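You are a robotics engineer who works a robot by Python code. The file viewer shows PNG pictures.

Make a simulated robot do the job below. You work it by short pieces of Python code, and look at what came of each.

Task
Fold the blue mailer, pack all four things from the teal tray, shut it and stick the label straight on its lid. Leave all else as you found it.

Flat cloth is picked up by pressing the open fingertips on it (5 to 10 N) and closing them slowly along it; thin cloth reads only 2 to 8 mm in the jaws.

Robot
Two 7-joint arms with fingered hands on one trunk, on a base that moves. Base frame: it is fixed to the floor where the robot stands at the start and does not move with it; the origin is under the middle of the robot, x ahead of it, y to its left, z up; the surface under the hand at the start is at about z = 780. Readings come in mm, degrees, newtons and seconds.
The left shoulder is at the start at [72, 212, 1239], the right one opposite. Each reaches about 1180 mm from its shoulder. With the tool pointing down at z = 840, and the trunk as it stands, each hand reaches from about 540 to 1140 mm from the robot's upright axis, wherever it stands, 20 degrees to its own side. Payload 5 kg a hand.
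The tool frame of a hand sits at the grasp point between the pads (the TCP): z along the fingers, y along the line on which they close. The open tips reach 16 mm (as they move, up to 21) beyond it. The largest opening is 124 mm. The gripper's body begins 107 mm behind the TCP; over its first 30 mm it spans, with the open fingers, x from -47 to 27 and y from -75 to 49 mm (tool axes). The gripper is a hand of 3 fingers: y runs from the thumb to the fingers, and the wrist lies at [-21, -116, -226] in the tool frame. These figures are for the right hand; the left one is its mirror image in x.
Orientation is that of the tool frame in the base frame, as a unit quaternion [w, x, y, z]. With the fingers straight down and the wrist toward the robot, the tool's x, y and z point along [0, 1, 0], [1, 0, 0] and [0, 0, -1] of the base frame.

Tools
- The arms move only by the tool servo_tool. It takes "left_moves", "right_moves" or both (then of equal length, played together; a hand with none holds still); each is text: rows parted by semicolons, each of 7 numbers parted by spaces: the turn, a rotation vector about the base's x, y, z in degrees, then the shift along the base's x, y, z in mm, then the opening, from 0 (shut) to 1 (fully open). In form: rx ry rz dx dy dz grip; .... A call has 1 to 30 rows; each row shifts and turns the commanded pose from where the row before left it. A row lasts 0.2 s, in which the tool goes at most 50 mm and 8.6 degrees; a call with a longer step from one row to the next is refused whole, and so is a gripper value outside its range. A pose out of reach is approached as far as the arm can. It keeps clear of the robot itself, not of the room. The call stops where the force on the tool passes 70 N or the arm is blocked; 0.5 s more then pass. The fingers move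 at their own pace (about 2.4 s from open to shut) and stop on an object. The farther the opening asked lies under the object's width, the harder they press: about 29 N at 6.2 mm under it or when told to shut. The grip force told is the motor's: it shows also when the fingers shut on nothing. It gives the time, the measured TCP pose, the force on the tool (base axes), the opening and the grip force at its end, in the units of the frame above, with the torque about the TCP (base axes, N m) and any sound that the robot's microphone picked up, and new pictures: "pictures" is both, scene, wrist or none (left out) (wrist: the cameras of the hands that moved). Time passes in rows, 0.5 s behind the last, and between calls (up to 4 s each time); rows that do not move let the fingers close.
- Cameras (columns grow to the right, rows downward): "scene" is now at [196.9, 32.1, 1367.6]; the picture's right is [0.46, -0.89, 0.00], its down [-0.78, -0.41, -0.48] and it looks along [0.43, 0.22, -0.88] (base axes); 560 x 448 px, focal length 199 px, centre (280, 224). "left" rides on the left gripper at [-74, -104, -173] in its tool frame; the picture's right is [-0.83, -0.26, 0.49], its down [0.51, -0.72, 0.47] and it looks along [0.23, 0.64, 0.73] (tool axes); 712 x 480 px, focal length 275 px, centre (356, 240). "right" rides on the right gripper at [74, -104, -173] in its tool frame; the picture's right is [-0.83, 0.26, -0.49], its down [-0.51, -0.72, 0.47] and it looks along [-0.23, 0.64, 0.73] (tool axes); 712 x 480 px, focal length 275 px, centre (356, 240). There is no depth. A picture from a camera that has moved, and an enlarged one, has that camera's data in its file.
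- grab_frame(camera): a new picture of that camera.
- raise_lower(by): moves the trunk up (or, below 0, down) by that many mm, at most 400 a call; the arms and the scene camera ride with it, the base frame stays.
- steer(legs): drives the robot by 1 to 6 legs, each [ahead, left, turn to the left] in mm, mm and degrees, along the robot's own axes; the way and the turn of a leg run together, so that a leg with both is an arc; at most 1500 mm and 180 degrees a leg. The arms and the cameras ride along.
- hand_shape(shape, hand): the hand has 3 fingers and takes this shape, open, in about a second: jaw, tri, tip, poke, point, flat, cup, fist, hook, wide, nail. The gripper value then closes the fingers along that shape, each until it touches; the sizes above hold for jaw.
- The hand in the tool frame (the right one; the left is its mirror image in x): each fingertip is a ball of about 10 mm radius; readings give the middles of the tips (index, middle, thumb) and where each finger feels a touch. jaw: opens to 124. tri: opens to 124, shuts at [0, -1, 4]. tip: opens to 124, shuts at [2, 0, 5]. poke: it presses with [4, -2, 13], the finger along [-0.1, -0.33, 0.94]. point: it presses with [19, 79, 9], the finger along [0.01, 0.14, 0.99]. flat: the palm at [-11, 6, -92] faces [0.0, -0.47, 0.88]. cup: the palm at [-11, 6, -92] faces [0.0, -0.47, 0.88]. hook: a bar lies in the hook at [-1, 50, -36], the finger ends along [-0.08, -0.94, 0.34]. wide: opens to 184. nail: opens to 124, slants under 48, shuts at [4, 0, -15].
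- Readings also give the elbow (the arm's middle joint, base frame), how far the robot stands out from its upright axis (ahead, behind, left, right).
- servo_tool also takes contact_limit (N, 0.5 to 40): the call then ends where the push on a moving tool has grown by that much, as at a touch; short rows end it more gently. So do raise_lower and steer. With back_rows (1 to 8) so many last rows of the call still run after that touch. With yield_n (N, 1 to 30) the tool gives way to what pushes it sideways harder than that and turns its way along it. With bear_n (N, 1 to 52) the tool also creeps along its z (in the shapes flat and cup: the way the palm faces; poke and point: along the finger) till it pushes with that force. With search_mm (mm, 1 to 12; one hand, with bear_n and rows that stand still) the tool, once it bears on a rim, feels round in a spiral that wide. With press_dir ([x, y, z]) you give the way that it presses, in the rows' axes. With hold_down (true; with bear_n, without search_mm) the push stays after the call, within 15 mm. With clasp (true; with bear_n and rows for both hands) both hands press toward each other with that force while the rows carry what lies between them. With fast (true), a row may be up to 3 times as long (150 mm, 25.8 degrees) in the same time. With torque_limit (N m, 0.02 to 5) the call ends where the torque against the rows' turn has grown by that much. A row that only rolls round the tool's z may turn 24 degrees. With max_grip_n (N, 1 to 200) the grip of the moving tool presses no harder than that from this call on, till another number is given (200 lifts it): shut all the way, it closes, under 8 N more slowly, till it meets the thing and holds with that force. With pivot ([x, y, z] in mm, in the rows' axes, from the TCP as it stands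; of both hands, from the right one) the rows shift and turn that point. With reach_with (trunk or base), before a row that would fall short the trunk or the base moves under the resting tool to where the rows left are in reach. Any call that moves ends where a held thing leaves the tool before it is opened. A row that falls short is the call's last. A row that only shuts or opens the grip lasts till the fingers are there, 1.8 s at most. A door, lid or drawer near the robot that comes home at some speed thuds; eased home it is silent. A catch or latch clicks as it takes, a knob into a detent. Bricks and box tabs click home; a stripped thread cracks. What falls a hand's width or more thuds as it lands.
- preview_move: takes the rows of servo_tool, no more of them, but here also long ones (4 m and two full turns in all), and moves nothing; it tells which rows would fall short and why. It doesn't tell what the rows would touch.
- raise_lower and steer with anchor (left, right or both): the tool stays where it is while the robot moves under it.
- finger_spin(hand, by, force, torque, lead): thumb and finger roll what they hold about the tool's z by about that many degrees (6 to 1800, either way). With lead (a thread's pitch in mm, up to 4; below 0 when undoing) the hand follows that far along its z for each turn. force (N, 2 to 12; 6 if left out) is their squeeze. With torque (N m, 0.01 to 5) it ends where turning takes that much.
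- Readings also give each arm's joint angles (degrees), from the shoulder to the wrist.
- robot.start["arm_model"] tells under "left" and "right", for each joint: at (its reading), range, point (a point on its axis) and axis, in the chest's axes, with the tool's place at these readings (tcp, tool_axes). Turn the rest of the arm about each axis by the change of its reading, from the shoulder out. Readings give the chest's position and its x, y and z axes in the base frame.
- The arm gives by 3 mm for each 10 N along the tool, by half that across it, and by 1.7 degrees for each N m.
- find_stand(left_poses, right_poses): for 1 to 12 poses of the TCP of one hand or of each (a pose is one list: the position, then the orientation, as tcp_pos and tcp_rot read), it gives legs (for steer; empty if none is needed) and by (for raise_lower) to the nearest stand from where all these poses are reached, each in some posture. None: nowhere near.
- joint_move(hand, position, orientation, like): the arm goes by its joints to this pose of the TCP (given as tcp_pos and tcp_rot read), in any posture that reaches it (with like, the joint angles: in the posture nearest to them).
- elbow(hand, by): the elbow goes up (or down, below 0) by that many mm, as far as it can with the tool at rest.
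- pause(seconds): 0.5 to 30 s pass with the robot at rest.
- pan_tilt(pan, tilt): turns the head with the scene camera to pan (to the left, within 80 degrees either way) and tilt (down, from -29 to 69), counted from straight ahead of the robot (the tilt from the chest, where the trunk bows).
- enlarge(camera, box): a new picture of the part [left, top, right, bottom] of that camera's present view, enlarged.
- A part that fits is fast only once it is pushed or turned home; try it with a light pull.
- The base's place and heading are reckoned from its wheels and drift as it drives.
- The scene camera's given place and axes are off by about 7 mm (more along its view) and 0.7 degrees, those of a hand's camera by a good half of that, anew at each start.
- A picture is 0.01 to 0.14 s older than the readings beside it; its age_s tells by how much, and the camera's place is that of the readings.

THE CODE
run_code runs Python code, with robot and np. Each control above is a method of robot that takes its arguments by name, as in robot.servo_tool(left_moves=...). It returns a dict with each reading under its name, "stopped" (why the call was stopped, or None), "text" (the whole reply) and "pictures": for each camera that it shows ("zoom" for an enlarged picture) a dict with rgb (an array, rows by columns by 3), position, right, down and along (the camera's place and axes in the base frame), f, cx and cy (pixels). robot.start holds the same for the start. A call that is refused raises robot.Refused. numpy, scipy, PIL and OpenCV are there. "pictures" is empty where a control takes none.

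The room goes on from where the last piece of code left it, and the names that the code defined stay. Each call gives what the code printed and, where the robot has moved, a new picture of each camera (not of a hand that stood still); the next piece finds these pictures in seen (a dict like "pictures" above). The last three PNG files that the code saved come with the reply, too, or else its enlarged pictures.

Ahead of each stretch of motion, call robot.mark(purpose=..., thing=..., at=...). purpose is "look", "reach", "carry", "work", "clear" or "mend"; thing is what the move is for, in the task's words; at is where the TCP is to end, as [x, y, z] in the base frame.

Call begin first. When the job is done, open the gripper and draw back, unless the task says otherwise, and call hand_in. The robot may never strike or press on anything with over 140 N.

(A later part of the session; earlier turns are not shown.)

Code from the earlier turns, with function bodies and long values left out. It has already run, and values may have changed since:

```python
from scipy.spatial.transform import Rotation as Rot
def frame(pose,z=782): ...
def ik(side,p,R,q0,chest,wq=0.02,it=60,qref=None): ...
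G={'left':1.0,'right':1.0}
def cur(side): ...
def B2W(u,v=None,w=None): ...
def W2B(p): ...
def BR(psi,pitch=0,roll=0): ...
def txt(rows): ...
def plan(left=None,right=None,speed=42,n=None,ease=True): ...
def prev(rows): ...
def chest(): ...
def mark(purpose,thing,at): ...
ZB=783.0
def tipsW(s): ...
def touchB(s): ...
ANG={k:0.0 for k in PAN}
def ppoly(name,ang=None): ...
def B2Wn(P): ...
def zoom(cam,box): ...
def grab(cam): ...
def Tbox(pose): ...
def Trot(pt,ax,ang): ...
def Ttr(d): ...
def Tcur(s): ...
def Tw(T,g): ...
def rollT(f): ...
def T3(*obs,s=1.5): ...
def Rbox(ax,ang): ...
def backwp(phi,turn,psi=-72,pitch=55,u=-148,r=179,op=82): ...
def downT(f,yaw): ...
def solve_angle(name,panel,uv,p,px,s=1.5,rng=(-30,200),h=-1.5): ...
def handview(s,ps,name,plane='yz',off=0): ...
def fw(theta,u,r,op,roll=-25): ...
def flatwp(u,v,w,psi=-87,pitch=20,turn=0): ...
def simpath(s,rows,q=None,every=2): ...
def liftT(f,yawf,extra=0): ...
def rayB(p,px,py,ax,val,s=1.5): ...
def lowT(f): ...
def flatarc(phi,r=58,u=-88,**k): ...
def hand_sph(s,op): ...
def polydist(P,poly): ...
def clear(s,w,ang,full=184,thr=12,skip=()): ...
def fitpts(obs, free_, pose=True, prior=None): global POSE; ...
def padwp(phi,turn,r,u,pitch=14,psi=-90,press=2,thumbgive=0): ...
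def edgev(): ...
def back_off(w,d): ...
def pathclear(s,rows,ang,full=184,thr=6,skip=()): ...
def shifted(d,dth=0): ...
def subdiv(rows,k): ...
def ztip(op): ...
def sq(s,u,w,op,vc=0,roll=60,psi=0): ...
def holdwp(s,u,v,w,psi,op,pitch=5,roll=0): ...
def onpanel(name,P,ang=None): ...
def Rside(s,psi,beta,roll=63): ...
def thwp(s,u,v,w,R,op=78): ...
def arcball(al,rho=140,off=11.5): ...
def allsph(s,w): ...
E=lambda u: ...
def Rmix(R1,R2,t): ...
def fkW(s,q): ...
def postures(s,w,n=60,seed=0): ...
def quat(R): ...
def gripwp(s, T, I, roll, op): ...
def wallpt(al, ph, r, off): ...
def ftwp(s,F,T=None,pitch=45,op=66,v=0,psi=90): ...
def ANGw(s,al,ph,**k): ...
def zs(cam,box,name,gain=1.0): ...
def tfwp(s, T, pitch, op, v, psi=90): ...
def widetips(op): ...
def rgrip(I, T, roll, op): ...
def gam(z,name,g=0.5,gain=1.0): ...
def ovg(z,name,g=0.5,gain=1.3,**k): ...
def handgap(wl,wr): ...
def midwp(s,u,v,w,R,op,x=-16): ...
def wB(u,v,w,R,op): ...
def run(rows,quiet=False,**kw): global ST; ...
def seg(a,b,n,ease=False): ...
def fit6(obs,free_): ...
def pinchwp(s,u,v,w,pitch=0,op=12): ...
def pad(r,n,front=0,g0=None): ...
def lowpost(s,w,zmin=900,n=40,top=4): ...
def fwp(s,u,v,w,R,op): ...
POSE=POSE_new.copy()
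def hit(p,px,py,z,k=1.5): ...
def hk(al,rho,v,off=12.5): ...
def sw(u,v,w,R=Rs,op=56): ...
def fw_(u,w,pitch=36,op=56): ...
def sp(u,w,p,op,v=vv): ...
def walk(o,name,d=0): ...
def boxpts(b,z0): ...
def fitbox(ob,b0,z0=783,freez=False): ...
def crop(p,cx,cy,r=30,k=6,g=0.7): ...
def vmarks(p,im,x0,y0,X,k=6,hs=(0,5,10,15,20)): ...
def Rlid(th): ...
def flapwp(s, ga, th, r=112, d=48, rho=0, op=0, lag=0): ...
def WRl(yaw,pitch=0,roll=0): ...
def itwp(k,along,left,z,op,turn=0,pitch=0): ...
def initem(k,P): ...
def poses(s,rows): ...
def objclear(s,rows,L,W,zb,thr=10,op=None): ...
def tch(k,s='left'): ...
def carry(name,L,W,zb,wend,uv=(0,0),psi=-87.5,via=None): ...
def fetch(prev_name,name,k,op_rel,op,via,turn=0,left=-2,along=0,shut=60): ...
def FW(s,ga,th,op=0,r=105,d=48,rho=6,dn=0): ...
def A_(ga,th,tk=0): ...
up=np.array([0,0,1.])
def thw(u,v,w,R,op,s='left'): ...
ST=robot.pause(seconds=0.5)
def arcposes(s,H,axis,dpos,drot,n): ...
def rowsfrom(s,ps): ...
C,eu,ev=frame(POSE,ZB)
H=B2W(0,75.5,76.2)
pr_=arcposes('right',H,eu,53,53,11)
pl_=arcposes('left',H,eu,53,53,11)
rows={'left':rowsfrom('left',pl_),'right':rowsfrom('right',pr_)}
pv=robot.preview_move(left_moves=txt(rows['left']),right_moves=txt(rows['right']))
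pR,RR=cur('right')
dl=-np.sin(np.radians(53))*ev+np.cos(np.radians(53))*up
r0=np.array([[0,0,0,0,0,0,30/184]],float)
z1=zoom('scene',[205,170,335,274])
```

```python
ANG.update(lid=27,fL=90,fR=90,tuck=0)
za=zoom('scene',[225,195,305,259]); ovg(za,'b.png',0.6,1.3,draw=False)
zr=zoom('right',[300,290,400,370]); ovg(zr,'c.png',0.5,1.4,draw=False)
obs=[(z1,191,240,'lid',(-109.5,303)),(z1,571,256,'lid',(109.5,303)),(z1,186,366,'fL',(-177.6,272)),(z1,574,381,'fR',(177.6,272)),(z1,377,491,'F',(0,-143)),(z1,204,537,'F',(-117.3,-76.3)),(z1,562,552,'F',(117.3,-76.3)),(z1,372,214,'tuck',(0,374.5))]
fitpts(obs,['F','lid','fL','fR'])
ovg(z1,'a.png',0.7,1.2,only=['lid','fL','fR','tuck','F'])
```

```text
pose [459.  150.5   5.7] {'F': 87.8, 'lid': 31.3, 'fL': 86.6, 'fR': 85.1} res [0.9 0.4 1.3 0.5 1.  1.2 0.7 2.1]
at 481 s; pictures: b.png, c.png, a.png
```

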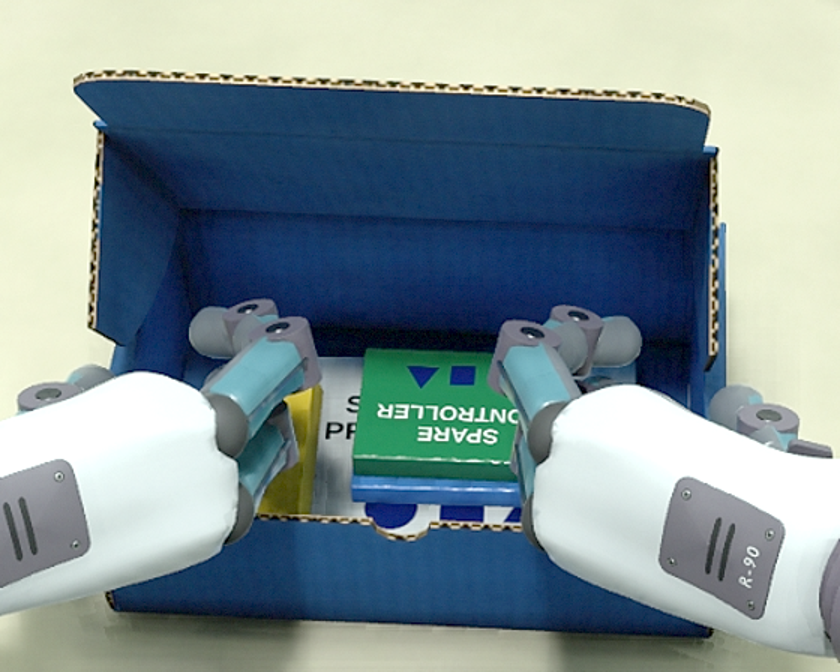

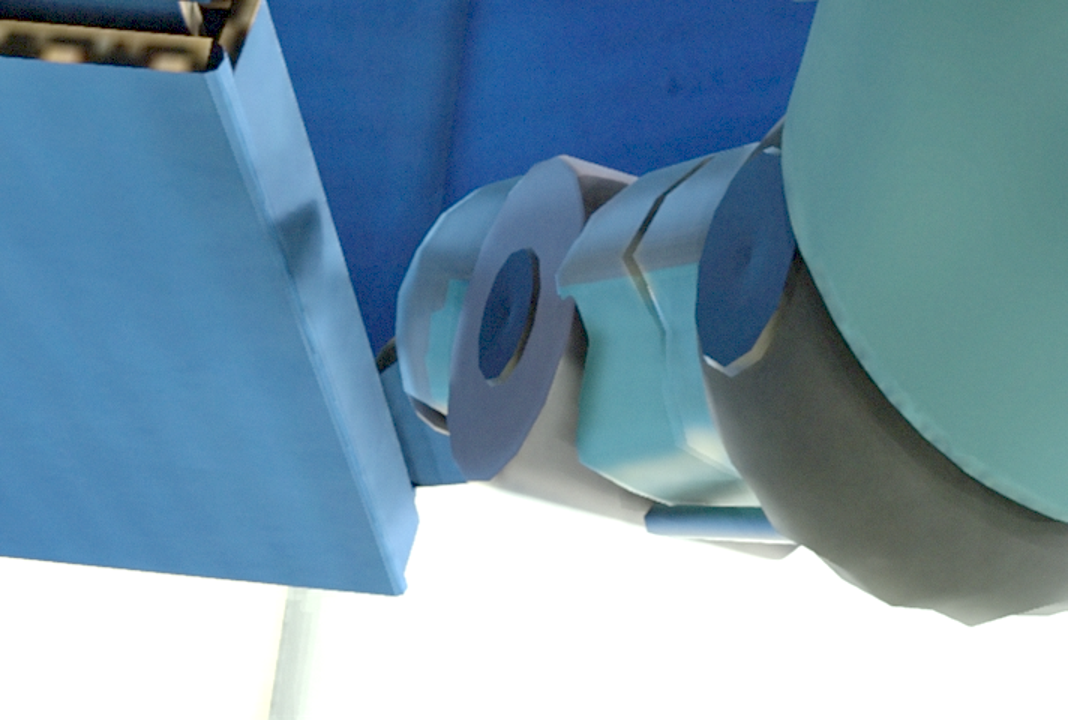

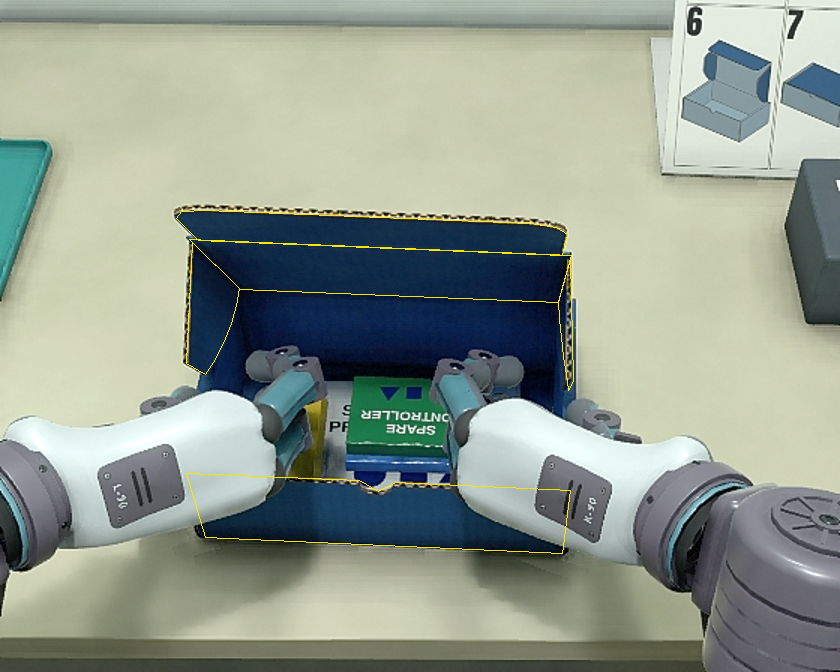

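```python
TH0=ANG['lid']+(ANG['B']-90); HV,HW=76.3-77.7*np.sin(np.radians(ANG['B']-90)),76.2; print(TH0,HV)
def dvec(a): return np.array([-np.sin(np.radians(a)),np.cos(np.radians(a))])
def nvec(a): return np.array([np.cos(np.radians(a)),np.sin(np.radians(a))])
def tuckpt(th,ga,s_,off): return np.array([HV,HW])+149*dvec(th)+s_*dvec(th+ga)+off*nvec(th+ga)
def lidpt(th,r,off): return np.array([HV,HW])+r*dvec(th)+off*nvec(th)
def tpinch(th,ga,p,op,s_=56,off=0,u=2):
    v,w=tuckpt(th,ga,s_,off); R=BR(0,p); return (B2W(u,v,w)-R@np.array([0,-3 if op<10 else 0,4]),R,op/184)
def tfing(th,ga,p,op,s_=56,u=2):
    v,w=tuckpt(th,ga,s_,11); R=BR(0,p); return (B2W(u,v,w)-R@np.array([0,op/2+10,4.5]),R,op/184)
def lback(th,r=70,off=11.5,op=90):
    v,w=lidpt(th,r,off); R=BR(-85.5,0); return (B2W(0,v,w)-R@np.array([-4.5,0,4.5]),R,op/184)
def AA(th,ga): return dict(ANG,lid=th-(ANG['B']-90),tuck=ga,fL=88,fR=88)
pR,RR=cur('right'); pL,RL=cur('left')
gR=tpinch(TH0,0,TH0,30); preR=tpinch(TH0,0,TH0,30,s_=105)
wr=[(pR+45*dl,RR,30/184),(B2W(60,-105,225),Rmix(RR,gR[1],0.55),30/184),preR,gR]
gL=lback(TH0,off=13.5)
wl=[(pL+42*dl-12*eu,RL,30/184),(B2W(-195,-40,165),Rmix(RL,gL[1],0.45),30/184),(B2W(-190,85,185),Rmix(RL,gL[1],0.9),45/184),(B2W(-70,100,178),gL[1],90/184),lback(TH0,off=32),gL]
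rows=plan(left=wl,right=wr,speed=38); print(len(rows['left']))
pathclear('left',rows['left'],ANG,thr=10); print('--'); pathclear('right',rows['right'],ANG,thr=10)
print(min(handgap(a,b) for a,b in zip(poses('left',rows['left']),poses('right',rows['right']))))
simpath('left',rows['left'],every=5); simpath('right',rows['right'],every=5)
q=None
for th,ga,p,op,s_ in ((31,35,55,0,56),(33,70,75,0,56),(40,95,70,30,56),(46,108,66,30,55),(60,108,62,30,48),(70,108,60,30,36)):
    w=tpinch(th,ga,p,op) if op==0 else tfing(th,ga,p,op,s_); l=lback(th)
    q,e,pts=ik('right',w[0],w[1],np.array([40,40,-50,110,30,-30,30.]) if q is None else q,chest(),it=200)
    print(th,ga,W2B(w[0]).round(),q.round().astype(int).tolist(),round(e,1),pts[3].round(),clear('right',w,AA(th,ga),thr=8)[:5],clear('left',l,AA(th,ga),thr=8)[:4],handgap(l,w))
```

```text
32.151109620758845 75.12045954382963
17
  row 2 [(-2, 'Mtip', 'fL'), (8, 'Itip', 'fL')]
  row 3 [(3, 'Mdip', 'fL'), (6, 'Idip', 'fL'), (8, 'Itip', 'fL')]
  row 16 [(3, 'Itip', 'lid'), (3, 'Ttip', 'lid'), (9, 'Idip', 'lid')]
--
  row 11 [(9, 'Mtip', 'tuck')]
(28.8, 'palm', 'Mdip')
0 [33, 59, -54, 120, -4, -17, -6] 0.0 elb [-143, 621, 1102] wr [184, 335, 1014]
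5 [96, 69, -108, 114, 91, -18, -59] 0.0 elb [-64, 674, 1313] wr [275, 446, 1142]
10 [98, 46, -102, 78, 125, -53, -73] 0.0 elb [111, 581, 1312] wr [512, 438, 1192]
15 [99, 34, -106, 80, 122, -46, -59] 0.0 elb [179, 510, 1307] wr [527, 275, 1164]
16 [99, 35, -107, 83, 121, -45, -58] 0.0 elb [174, 516, 1306] wr [513, 274, 1156]
0 [45, 48, -71, 122, -17, -37, 7] 0.0 elb [105, -508, 1067] wr [229, -85, 1017]
5 [37, 41, -61, 132, -21, -56, 21] 0.0 elb [76, -467, 1009] wr [170, -40, 1079]
10 [34, 24, -52, 134, -25, -77, 33] 0.0 elb [65, -348, 939] wr [157, 32, 1147]
15 [34, 9, -46, 126, -29, -86, 43] 0.0 elb [66, -228, 915] wr [200, 101, 1179]
16 [34, 10, -46, 124, -29, -84, 45] 0.0 elb [65, -234, 915] wr [209, 102, 1165]
31 35 [  2. -54. 231.] [10, 0, -36, 121, -63, -45, 50] 0.0 [-136. -184.  872.] [(-4, 'Ttip', 'tuck'), (2, 'Itip', 'tuck'), (2, 'Mtip', 'tuck')] [(1, 'Itip', 'lid'), (1, 'Ttip', 'lid'), (6, 'Idip', 'lid')] (60.2, 'palm', 'Mdip')
33 70 [  2. -64. 192.] [8, 5, -38, 109, -110, -41, 99] 0.0 [-149. -225.  872.] [(-4, 'Ttip', 'tuck'), (1, 'Itip', 'tuck'), (1, 'Mtip', 'tuck'), (7, 'Tip', 'tuck')] [(1, 'Itip', 'lid'), (1, 'Ttip', 'lid'), (7, 'Idip', 'lid')] (80.6, 'Tbase', 'Idip')
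40 95 [  2. -81. 137.] [5, 5, -38, 106, -110, -42, 100] 0.0 [-171. -230.  873.] [(0, 'Itip', 'tuck'), (0, 'Mtip', 'tuck')] [(1, 'Itip', 'lid'), (1, 'Ttip', 'lid'), (8, 'Idip', 'lid')] (95.9, 'Tbase', 'Idip')
46 108 [  2. -80. 114.] [4, 3, -37, 106, -106, -39, 97] 0.0 [-183. -219.  874.] [(0, 'Itip', 'tuck'), (0, 'Mtip', 'tuck'), (7, 'Ttip', 'F')] [(1, 'Itip', 'lid'), (1, 'Ttip', 'lid')] (87.0, 'Itip', 'Mtip')
60 108 [  2. -90.  86.] [2, 3, -36, 105, -104, -38, 95] 0.0 [-200. -214.  876.] [(0, 'Itip', 'tuck'), (0, 'Mtip', 'tuck'), (3, 'Mdip', 'tuck'), (4, 'Idip', 'tuck')] [(1, 'Itip', 'lid'), (1, 'Ttip', 'lid')] (82.3, 'Itip', 'Mdip')
70 108 [  2. -94.  72.] [1, 2, -35, 105, -102, -37, 94] 0.0 [-206. -211.  877.] [(-1, 'Mdip', 'tuck'), (0, 'Idip', 'tuck'), (0, 'Itip', 'tuck'), (0, 'Mtip', 'tuck'), (5, 'Mtip', 'F')] [(1, 'Itip', 'lid'), (1, 'Ttip', 'lid')] (77.3, 'Itip', 'Mdip')
at 481 s; pictures: none, as the robot has not moved
```

```python
RO=35
def tpinch(th,ga,p,op,s_=56,off=0,u=5):
    v,w=tuckpt(th,ga,s_,off); R=BR(0,p,RO); return (B2W(u,v,w)-R@np.array([0,-3 if op<10 else 0,4]),R,op/184)
def tfing(th,ga,p,op,s_=48,u=18):
    v,w=tuckpt(th,ga,s_,10.5); R=BR(0,p,RO); return (B2W(u,v,w)-R@np.array([-16,op/2+10,4.5]),R,op/184)
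gR=tpinch(TH0,0,TH0,30,s_=54); preR=tpinch(TH0,0,TH0,30,s_=102,u=25)
wr=[(pR+45*dl,RR,30/184),(B2W(70,-100,225),Rmix(RR,gR[1],0.55),30/184),preR,gR]
wl=[(pL+58*dl,RL,30/184),(B2W(-150,-85,150),Rmix(RL,gL[1],0.2),30/184),(B2W(-200,-20,175),Rmix(RL,gL[1],0.55),30/184),(B2W(-185,88,185),Rmix(RL,gL[1],0.9),50/184),(B2W(-70,100,178),gL[1],90/184),lback(TH0,off=32),gL]
rows=plan(left=wl,right=wr,speed=38); print(len(rows['left']))
pathclear('left',rows['left'],ANG,thr=10); print('--'); pathclear('right',rows['right'],ANG,thr=8)
print(min(handgap(a,b) for a,b in zip(poses('left',rows['left']),poses('right',rows['right']))))
simpath('left',rows['left'],every=5); simpath('right',rows['right'],every=5)
q=np.array(ST['right_joint angles'],float)
for th,ga,p,op,s_ in ((32,0,32,0,54),(32,30,62,0,54),(33,63,86,0,54),(37,85,80,20,48),(42,102,74,36,48),(48,108,72,46,48),(60,108,72,50,44),(70,108,72,50,36)):
    w=tpinch(th,ga,p,op,s_) if op==0 else tfing(th,ga,p,op,s_); l=lback(th)
    q,e,pts=ik('right',w[0],w[1],q,chest(),it=200)
    print(th,ga,W2B(w[0]).round(),q.round().astype(int).tolist(),round(e,1),pts[3].round(),pts[5].round(),clear('right',w,AA(th,ga),thr=8)[:5],handgap(l,w)[0])
```

```text
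19
  row 18 [(3, 'Itip', 'lid'), (3, 'Ttip', 'lid'), (9, 'Idip', 'lid')]
--
  row 10 [(8, 'Mdip', 'tuck')]
  row 11 [(6, 'Mdip', 'tuck')]
  row 12 [(2, 'Mtip', 'tuck')]
  row 13 [(1, 'Mtip', 'tuck')]
  row 14 [(6, 'Mtip', 'tuck')]
(20.1, 'palm', 'Mdip')
0 [34, 58, -55, 120, -4, -18, -7] 0.0 elb [-140, 618, 1098] wr [185, 329, 1013]
5 [81, 71, -95, 119, 64, -16, -39] 0.0 elb [-88, 676, 1277] wr [239, 420, 1124]
10 [94, 52, -96, 86, 118, -49, -72] 0.0 elb [63, 614, 1296] wr [464, 459, 1189]
15 [95, 36, -98, 76, 120, -54, -62] 0.0 elb [164, 525, 1287] wr [545, 327, 1180]
18 [95, 35, -101, 83, 116, -48, -55] 0.0 elb [167, 520, 1283] wr [513, 274, 1156]
0 [45, 48, -71, 122, -17, -37, 7] 0.0 elb [105, -508, 1067] wr [229, -85, 1017]
5 [39, 48, -60, 131, -12, -42, 25] 0.0 elb [80, -511, 1050] wr [204, -86, 1077]
10 [33, 43, -49, 134, -6, -47, 44] 0.0 elb [58, -485, 1012] wr [200, -80, 1120]
15 [31, 32, -39, 133, 0, -53, 61] 0.0 elb [51, -413, 960] wr [224, -53, 1153]
18 [30, 27, -39, 126, -2, -50, 64] 0.0 elb [46, -375, 940] wr [251, -25, 1118]
32 0 [  7. -32. 253.] [29, 25, -37, 126, -1, -50, 62] 0.0 [  42. -366.  935.] [ 254.  -25. 1121.] [(-4, 'Ttip', 'tuck'), (3, 'Itip', 'tuck'), (3, 'Mtip', 'tuck')] 23.9
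32 30 [  7. -53. 232.] [10, 14, -27, 119, -38, -9, 64] 0.0 [-112. -305.  882.] [216. -29. 994.] [(-4, 'Ttip', 'tuck'), (3, 'Itip', 'tuck'), (3, 'Mtip', 'tuck')] 53.1
33 63 [  7. -63. 199.] [3, -8, -8, 104, -45, 38, 47] 0.0 [-196. -139.  880.] [233. -27. 878.] [(-4, 'Ttip', 'tuck'), (1, 'Mtip', 'tuck'), (3, 'Itip', 'tuck')] 75.6
37 85 [  7. -77. 161.] [0, -8, -8, 104, -46, 34, 49] 0.0 [-218. -147.  882.] [209. -30. 860.] [(0, 'Mtip', 'tuck'), (6, 'Ttip', 'tuck')] 90.5
42 102 [  7. -81. 131.] [-1, -7, -9, 104, -47, 30, 53] 0.0 [-227. -156.  883.] [197. -31. 850.] [(0, 'Mtip', 'tuck')] 88.1
48 108 [  7. -87. 109.] [-2, -7, -9, 102, -47, 30, 53] 0.0 [-233. -157.  884.] [189. -32. 835.] [(0, 'Mtip', 'tuck'), (5, 'Ttip', 'F')] 84.2
60 108 [  7. -96.  81.] [-3, -8, -8, 99, -45, 34, 50] 0.0 [-240. -149.  886.] [180. -33. 807.] [(0, 'Mtip', 'tuck'), (5, 'Mdip', 'tuck')] 82.0
70 108 [   7. -100.   62.] [-3, -9, -7, 97, -44, 36, 48] 0.0 [-241. -144.  887.] [176. -33. 788.] [(0, 'Mtip', 'tuck'), (2, 'Mdip', 'tuck'), (5, 'Mtip', 'F')] 78.2
at 481 s; pictures: none, as the robot has not moved
```

```python
preR=tpinch(TH0,0,TH0,30,s_=104,u=25)
wr=[(pR+45*dl,RR,30/184),(B2W(70,-108,235),Rmix(RR,gR[1],0.6),30/184),(preR[0]-14*ev+4*up,Rmix(RR,gR[1],0.95),30/184),tpinch(TH0,0,TH0,30,s_=88,u=18),gR]
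rows=plan(left=wl,right=wr,speed=38); print(len(rows['left']))
pathclear('right',rows['right'],ANG,thr=9)
print(min(handgap(a,b) for a,b in zip(poses('left',rows['left']),poses('right',rows['right']))))
SEQ=[tpinch(32,30,62,0,54),tpinch(33,63,86,0,54),tfing(37,85,80,20),tfing(42,102,74,36),tfing(48,108,72,46),tfing(60,108,72,50,44),tfing(70,108,72,50,36)]
ps=poses('right',rows['right'])[1::2]+[gR]+SEQ
pv=robot.preview_move(right_moves=txt(rowsfrom('right',ps))); print(pv['text'][:600])
prev(rows)
```

```text
18
(20.1, 'palm', 'Mdip')
every row is in reach
right fingertips at the last pose, as now bent (base frame): [[366.0, 143.0, 866.0], [382.0, 124.0, 863.0], [355.0, 134.0, 818.0]]
18 rows: every row is in reach
left fingertips at the last pose, as now bent (base frame): [[509.0, 132.0, 924.0], [533.0, 135.0, 924.0], [508.0, 183.0, 925.0]]
right fingertips at the last pose, as now bent (base frame): [[443.0, 151.0, 1046.0], [454.0, 131.0, 1034.0], [404.0, 139.0, 1015.0]]
at 481 s; pictures: scene
```

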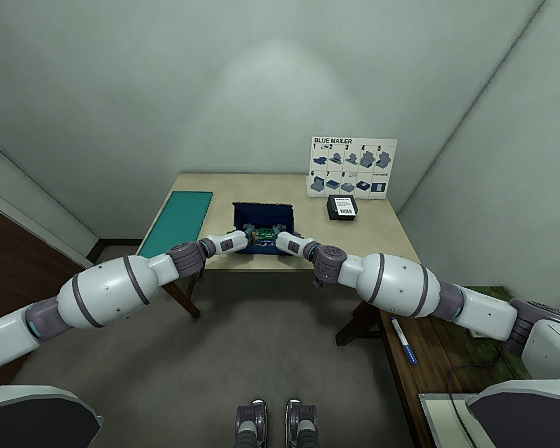

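```python
mark('reach','tuck of the lid',gR[0])
run(rows); touchB('left'); touchB('right'); print(W2B(tipsW('left')).round(1)); print(W2B(tipsW('right')).round(1), tuckpt(TH0,0,54,0).round(1))
z1=zoom('scene',[205,160,335,264]); ovg(z1,'a.png',0.7,1.2,only=['lid','fL','fR','tuck','F'])
```

```text
t 485.4 stopped: None
  left [511.2 157.  929.1] box [ -1.2  52.6 146.1] F [-0.3, 0.3, 1.3] T [0.05, 0.01, -0.01] open 89.2 0.0 q [83, 36, -82, 83, 102, -57, -52] elb [146, 517, 1214]
  right [ 425.1  138.4 1031.7] box [  8.7 -34.9 248.7] F [0.8, 0.6, 0.0] T [-0.02, 0.04, 0.02] open 29.4 0.0 q [29, 27, -39, 126, -3, -49, 64] elb [41, -376, 937]
   | left_fingertips: [[-8.7, 54.2, 4.9], [16.3, 54.4, 5.0], [1.0, -56.3, 4.2]]
   | left_touch: [-, -, [-4.3, -61.1, 13.3]]
   | right_fingertips: [[8.7, 24.5, 5.0], [-16.1, 25.5, 5.3], [-0.1, -26.3, 3.8]]
   | left joints allow a turn about the tool's z of: [130.0, -90.0]
   | right joints allow a turn about the tool's z of: [100.0, -320.0]
left touch [None, None, [-4.3, -61.1, 13.3]]
   -> [-61.8  43.7 132.6]
right touch None
[[ 53.5  48.1 141.3]
 [ 51.8  73.  141.3]
 [-57.4  49.3 141.8]]
[[ -1.2 -14.8 262.7]
 [ 18.8  -6.1 250.8]
 [  6.5 -55.4 231.9]] [-32.9 248.1]
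at 485 s; pictures: scene, right, left, a.png
```

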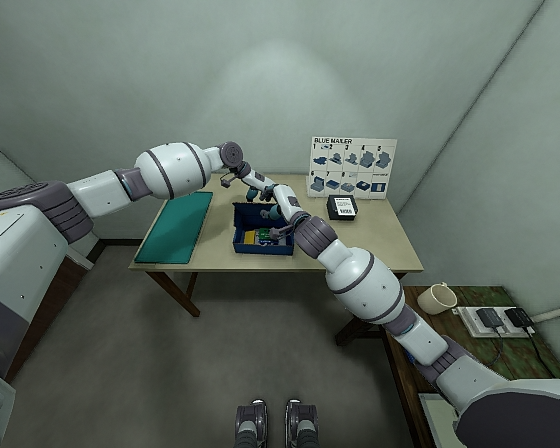

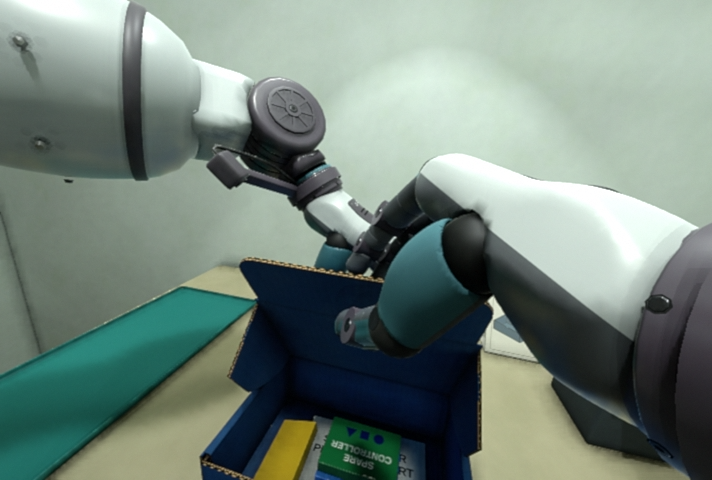

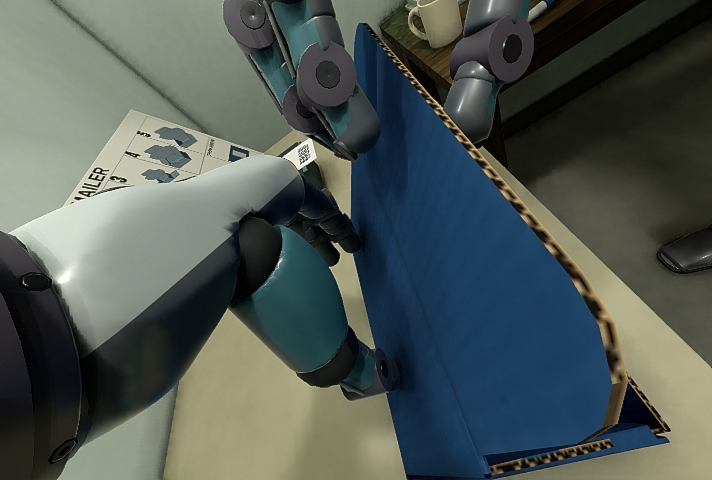

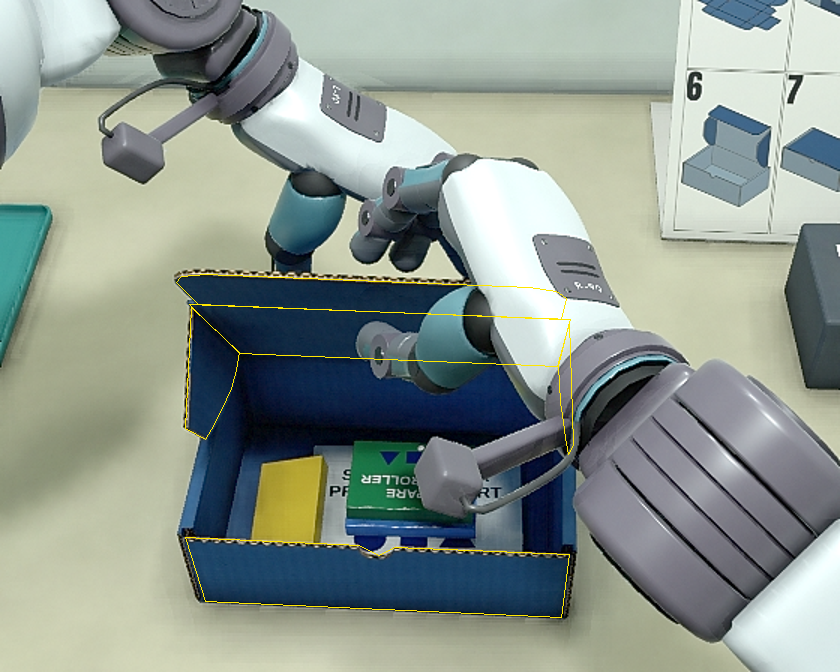

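```python
mark('work','tuck of the lid',tpinch(33,64,87,0,54)[0])
run({'right':np.array([[0,0,0,0,0,0,0.]])},max_grip_n=15,quiet=True); print(ST['right_opening']); touchB('right')
n=10; t=np.r_[0,np.cumsum(np.r_[0.55,np.ones(n-2),0.55])]; t/=t[-1]
ps=[tpinch(TH0+1.0*f,64*f,TH0+55*f,0,54) for f in t[1:]]
rr=rowsfrom('right',ps); print(rr.round(1))
if ST.get('right_touch') and ST['right_touch'][2] is not None:
    run({'right':rr}); touchB('left'); touchB('right')
    z1=zoom('scene',[205,160,335,264]); ovg(z1,'a.png',0.7,1.2,ang=AA(33,64),only=['lid','fL','fR','tuck','F'])
    p=grab('left'); ovg(p,'b.png',0.7,1.1,ang=AA(33,64),only=['lid','tuck'])
```

```text
1.3
right touch [[7.8, 0.0, 4.8], [-14.3, 0.2, 3.8], [0.0, -2.9, 3.0]]
   -> [ -0.8 -34.7 249. ]
   -> [ 17.8 -28.2 239. ]
   -> [  6.6 -35.5 244.9]
[[-0.1 -3.2  0.1 -1.3  0.9  1.8  0. ]
 [ 0.6 -6.  -0.  -5.9 -0.6 -4.4  0. ]
 [ 0.6 -6.   0.  -5.3 -0.5 -5.1  0. ]
 [ 0.6 -6.   0.  -4.6 -0.5 -5.7  0. ]
 [ 0.6 -6.  -0.  -3.9 -0.4 -6.2  0. ]
 [ 0.6 -6.   0.  -3.2 -0.3 -6.6  0. ]
 [ 0.6 -6.  -0.  -2.3 -0.2 -6.9  0. ]
 [ 0.6 -6.   0.  -1.5 -0.2 -7.1  0. ]
 [ 0.6 -6.   0.  -0.6 -0.1 -7.2  0. ]
 [ 0.3 -3.3 -0.   0.   0.  -3.9  0. ]]
t 491.3 stopped: None
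  left [511.3 157.4 929.6] box [ -1.6  52.7 146.6] F [-0.5, -0.4, -0.7] T [-0.06, -0.01, 0.02] open 89.2 0.0 q [83, 36, -82, 83, 102, -57, -52] elb [148, 522, 1214]
  right [396.4 136.9 981.9] box [  7.3 -63.7 198.9] F [-0.6, -0.8, 0.7] T [0.04, 0.17, 0.03] open 0.2 15.3 q [7, 8, -23, 103, -6, 31, 16] elb [-142, -260, 877]
   | left_fingertips: [[-8.7, 54.2, 4.9], [16.3, 54.4, 5.0], [1.0, -56.3, 4.2]]
   | right_fingertips: [[8.8, 9.2, 5.8], [-15.7, 6.4, 2.7], [2.5, -10.0, 3.0]]
   | right_touch: [[10.6, 4.0, 3.1], [-13.4, 0.1, -1.0], [0.2, -3.1, 5.9]]
   | right joints allow a turn about the tool's z of: [20.0, -100.0]
left touch None
right touch [[10.6, 4.0, 3.1], [-13.4, 0.1, -1.0], [0.2, -3.1, 5.9]]
   -> [ -3.2 -66.9 203. ]
   -> [ 18.9 -56.8 198.7]
   -> [  3.8 -59.1 195.6]
at 491 s; pictures: scene, right, a.png, b.png
```

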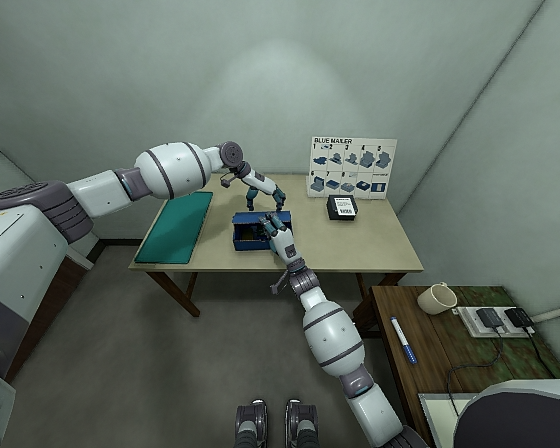

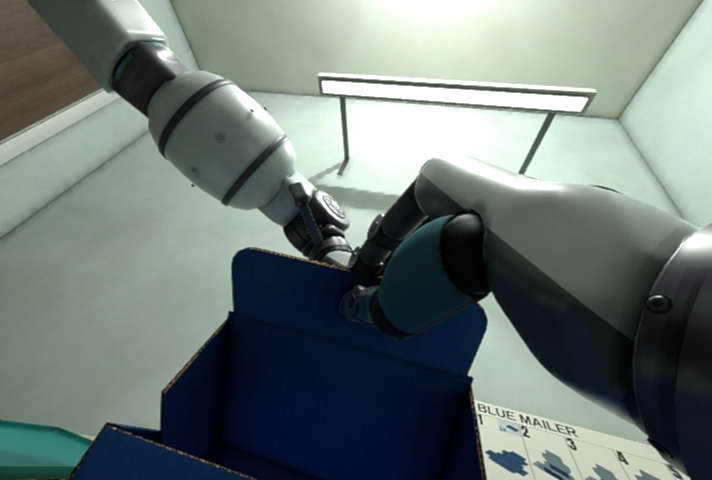

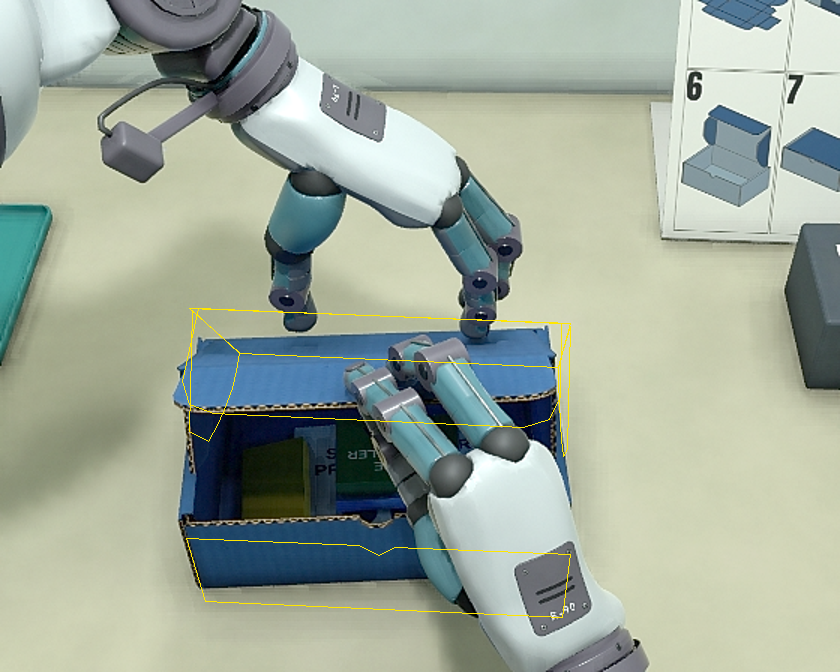

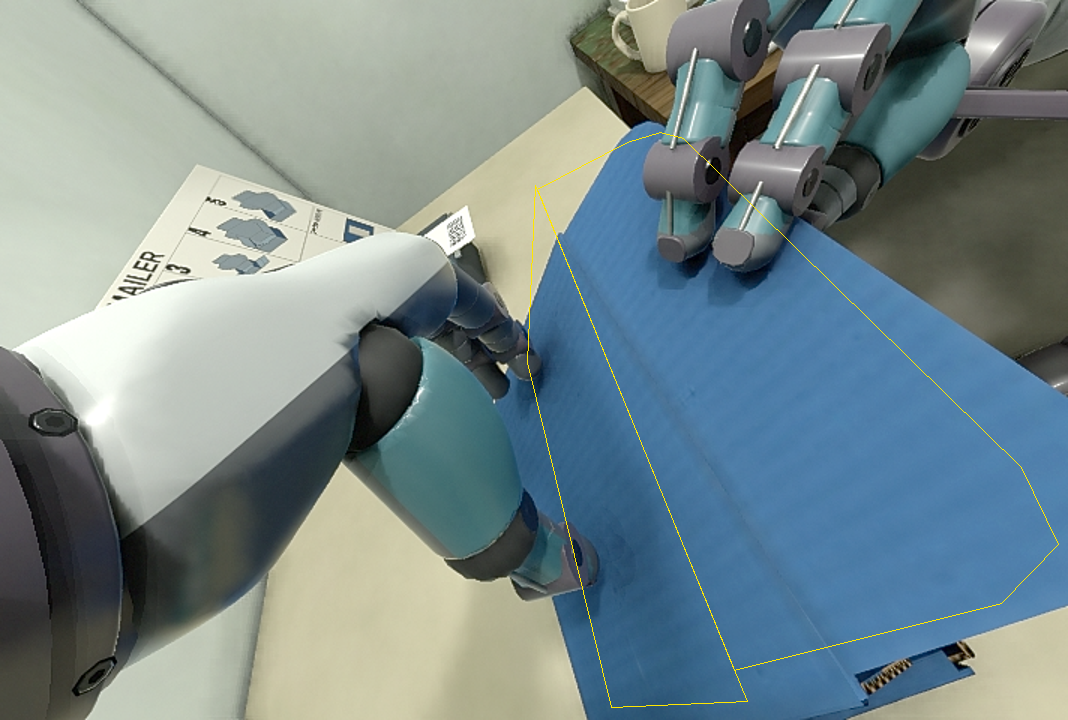

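```python
pr=grab('right'); ovg(pr,'c.png',0.5,1.3,draw=False)
ANG.update(lid=45,tuck=25,fL=88,fR=88)
obs=[(z1,186,523,'F',(-117.3,-153.8)),(z1,204,587,'F',(-117.3,-76.3)),(z1,378,524,'F',(0,-143)),(z1,181,369,'lid',(-109.5,303)),(z1,556,355,'lid',(109.5,303)),
     (p,866,705,'lid',(-109.5,303)),(p,559,234,'lid',(109.5,303)),
     (pr,229*1.5,313*1.5,'lid',(-109.5,303)),(pr,472*1.5,378*1.5,'lid',(109.5,303)),(pr,162*1.5,391*1.5,'fL',(-177.6,272)),(pr,107*1.5,424*1.5,'F',(-117.3,-153.8)),(pr,247*1.5,249*1.5,'tuck',(-88,374)),(z1,200,406,'tuck',(-88,374))]
fitpts(obs,['F','lid','tuck','fL'])
ovg(z1,'a.png',0.7,1.2,only=['lid','fL','fR','tuck','F']); ovg(pr,'c.png',0.5,1.3,only=['lid','fL','fR','tuck','F'])
touchB('right'); print(W2B(tipsW('left')).round(1)); print(clear('left',(*cur('left'),G['left']),ANG,thr=25)[:4])
```

```text
pose [481.6 164.6  11.7] {'F': 86.6, 'lid': 49.1, 'tuck': 11.0, 'fL': 87.2} res [0.7 0.5 0.9 1.6 1.4 0.1 0.1 1.1 1.7 0.2 1.5 2.4 1.8]
right touch [[10.6, 4.0, 3.1], [-13.4, 0.1, -1.0], [0.2, -3.1, 5.9]]
   -> [ -1.  -91.2 203. ]
   -> [ 22.  -83.4 198.7]
   -> [  6.8 -84.1 195.6]
[[ 67.   17.4 141.8]
 [ 67.9  42.4 141.8]
 [-43.2  30.3 142.3]]
[(3, 'Itip', 'lid'), (11, 'Idip', 'lid'), (11, 'Ttip', 'lid'), (19, 'Mtip', 'lid')]
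at 491 s; pictures: a.png, c.png
```

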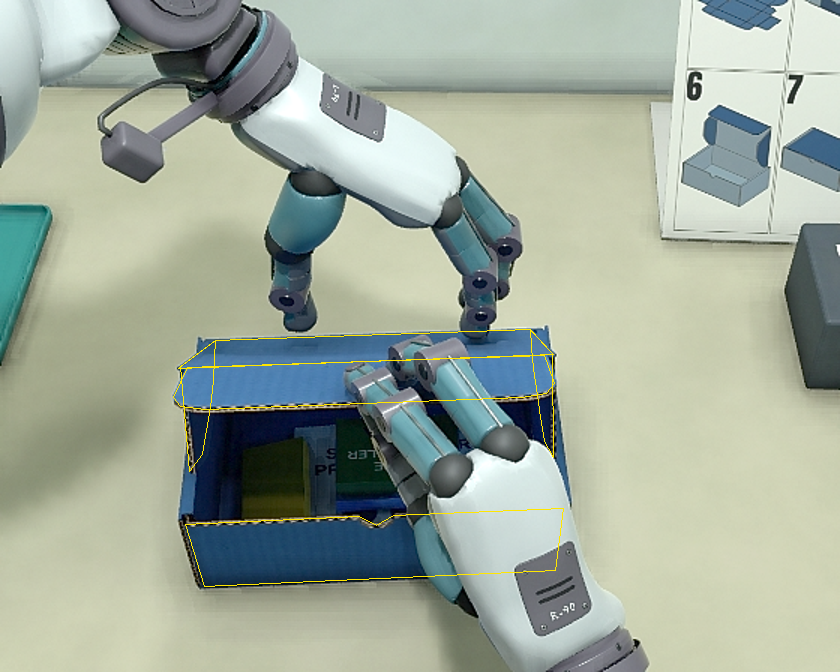

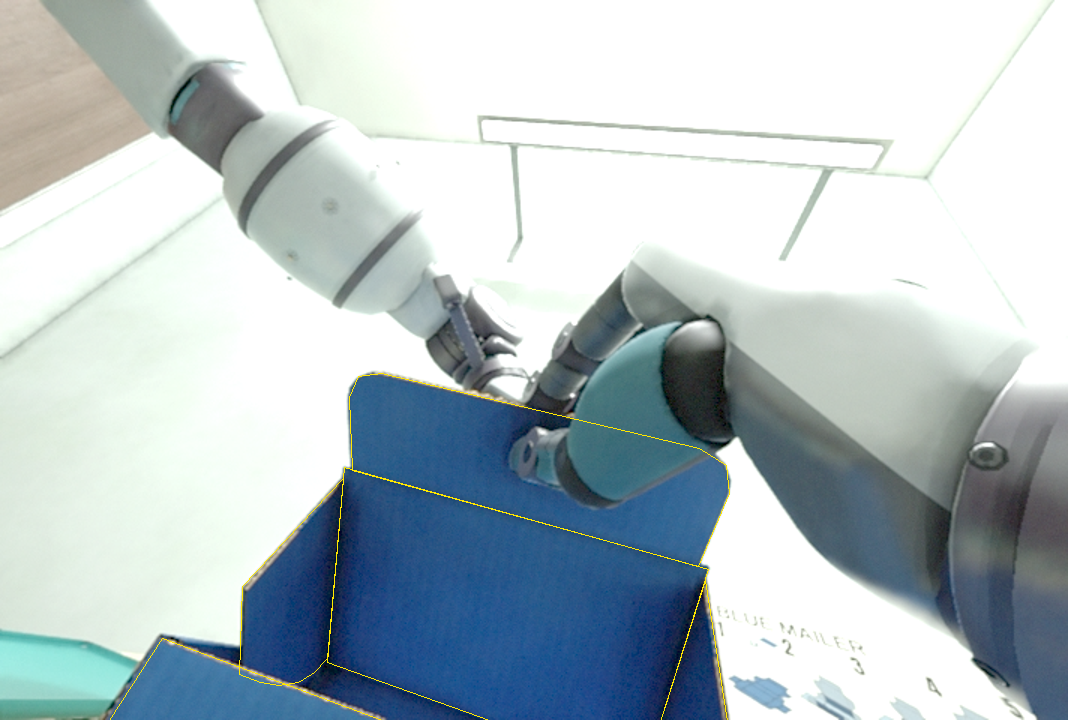

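```python
C,eu,ev=frame(POSE,ZB)
def lwall(v,w,op=90): 
    R=BR(-85.5,0); return (B2W(4,v,w)-R@np.array([-4.5,0,4.5]),R,op/184)
w1=lwall(92,105); w2=lwall(93,66); w3=lwall(89.5,60)
mark('mend','hold the blue mailer from behind',w3[0])
rows=plan(left=[w1,w2,w3],speed=24); pathclear('left',rows['left'],ANG,thr=3)
run(rows); touchB('left'); print(W2B(tipsW('left')).round(1))
TH1=ANG['lid']+ANG['B']-90
p,R=cur('right'); print(W2B(p+R@np.array([0,-1,4])).round(1), tuckpt(TH1,ANG['tuck'],54,0).round(1), np.degrees(Rot.from_matrix(R@BR(0,87,29).T).as_rotvec()).round(1))
```

```text
row 6 [(1, 'Tip', 'B'), (1, 'Tip', 'lid'), (3, 'Idip', 'B'), (3, 'Idip', 'lid')]
t 493.2 stopped: None
  left [576.2 179.5 847.6] box [ 4.6 95.7 64.6] F [-0.4, -0.5, 0.6] T [0.0, 0.0, -0.01] open 89.2 0.0 q [79, 29, -82, 65, 104, -55, -59] elb [170, 468, 1178]
  right [396.8 136.2 980.5] box [ 10.6 -88.8 197.5] F [-0.8, -0.5, 0.3] T [0.07, 0.16, -0.02] open 0.2 15.3 q [7, 8, -22, 103, -6, 31, 16] elb [-144, -261, 874]
   | left_fingertips: [[-8.7, 54.2, 4.9], [16.3, 54.4, 5.0], [-0.2, -55.9, 3.6]]
   | right_fingertips: [[9.7, 9.4, 6.0], [-15.0, 6.8, 3.8], [2.5, -10.0, 3.0]]
   | right_touch: [[11.0, 3.8, 1.9], [-12.3, -0.4, 0.2], [0.1, -2.5, 6.8]]
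   | left joints allow a turn about the tool's z of: [70.0, -230.0]
left touch None
[[ 59.4  91.3  59.8]
 [ 57.6 116.2  59.5]
 [-51.1  91.   61. ]]
[  8.6 -85.3 196.3] [-86.2 198.2] [ 0.2  0.2 -0.2]
at 493 s; pictures: scene, right, left
```

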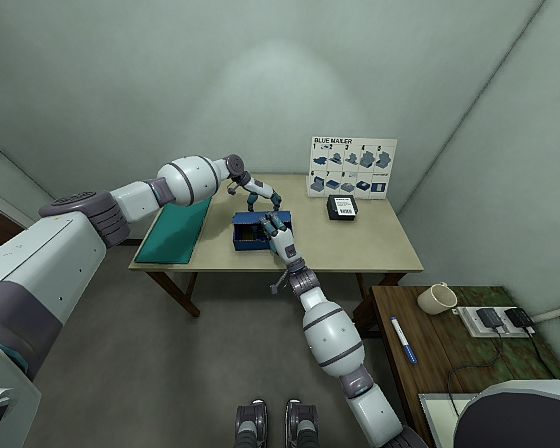

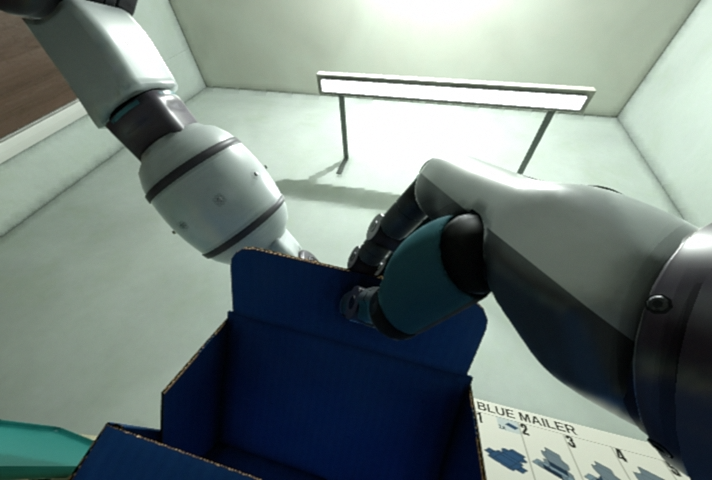

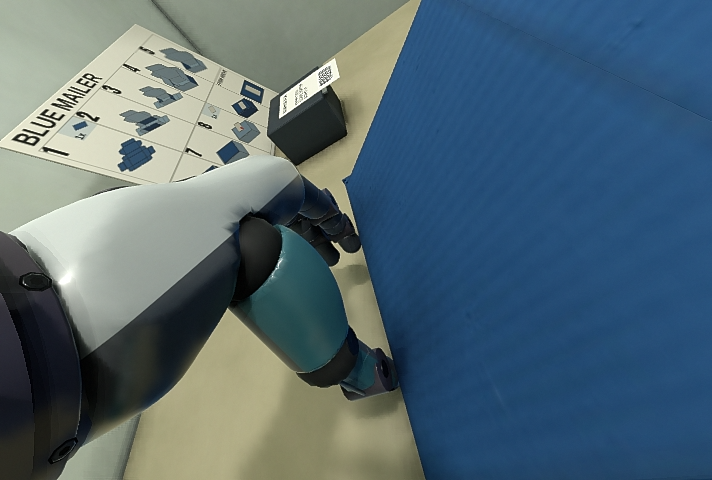

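```python
RO=29; HV=78.0
n=9; t=np.r_[0,np.cumsum(np.r_[0.7,np.ones(n-2),0.55])]; t/=t[-1]
def tp2(th,ga,p,s_=54,u=8.6):
    v,w=tuckpt(th,ga,s_,0); R=BR(0,p,RO); return (B2W(u,v,w)-R@np.array([0,-1,4]),R,0.)
ps=[tp2(TH1+(42-TH1)*min(1,f*1.3),14+58*f,87+f) for f in t[1:]]
rr=rowsfrom('right',ps); print(rr.round(1)); print(W2B(ps[-1][0]))
mark('work','tuck of the lid',ps[-1][0])
run({'right':rr},contact_limit=18); touchB('left'); touchB('right')
z1=zoom('scene',[205,160,335,264]); ovg(z1,'a.png',0.7,1.2,ang=AA(42,72),only=['lid','fL','fR','tuck','F'])
pr=grab('right'); ovg(pr,'c.png',0.6,1.1,ang=AA(42,72),only=['lid','fL','fR','tuck','F'])
```

```text
[[-0.2 -0.3  0.2  0.6  0.1 -2.4  0. ]
 [ 0.  -0.1  0.   0.4  0.1 -2.7  0. ]
 [ 0.  -0.1 -0.   0.9  0.2 -2.9  0. ]
 [ 0.  -0.1  0.   1.5  0.3 -3.   0. ]
 [ 0.  -0.1  0.   2.1  0.4 -3.1  0. ]
 [ 0.  -0.1 -0.   2.7  0.6 -3.2  0. ]
 [ 0.  -0.1  0.   2.5  0.5 -4.3  0. ]
 [ 0.  -0.1 -0.   1.9  0.4 -6.4  0. ]
 [ 0.  -0.1  0.   1.3  0.3 -3.4  0. ]]
[ 10.53923848 -74.49336321 166.08628625]
t 495.9 stopped: stopped in row 9 (right hand): the force on the tool changed by as much as was asked; the commanded pose now lies on the row's line, as far along as the tool got
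  left [579.9 181.6 849.8] box [ 3.3 99.7 66.8] F [6.8, 1.8, -0.7] T [-0.07, -0.03, -0.12] open 89.6 0.0 q [79, 28, -81, 64, 105, -55, -60] elb [172, 468, 1177]
  right [402.1 137.8 955.4] box [ 10.1 -83.3 172.4] F [-5.4, -0.8, 3.8] T [0.05, 0.12, 0.0] open 1.1 14.8 q [8, 8, -23, 98, -6, 36, 16] elb [-136, -253, 876]
   | left_fingertips: [[-10.7, 54.2, 4.2], [16.3, 54.4, 5.0], [-1.8, -56.0, 3.5]]
   | left_touch: [[-20.2, 58.5, -9.6], -, [-11.1, -57.3, -3.9]]
   | right_fingertips: [[9.0, 12.2, 7.0], [-16.4, 10.4, 4.1], [1.2, -6.4, 2.4]]
   | right_touch: [[9.5, 6.2, 5.3], [-14.2, 3.1, 2.3], [1.0, 1.7, 3.5]]
   | right joints allow a turn about the tool's z of: [20.0, -100.0]
   | stopped in row 9 (right hand): the force on the tool changed by as much as was asked; the commanded pose now lies on the row's line, as far along as the tool got
left touch [[-20.2, 58.5, -9.6], None, [-11.1, -57.3, -3.9]]
   -> [63.2 84.4 76.8]
   -> [-52.9  84.   70.4]
right touch [[9.5, 6.2, 5.3], [-14.2, 3.1, 2.3], [1.0, 1.7, 3.5]]
   -> [ -0.8 -83.1 178.6]
   -> [ 21.4 -74.3 175.2]
   -> [  7.5 -80.6 174. ]
at 496 s; pictures: scene, right, left, a.png, c.png
```

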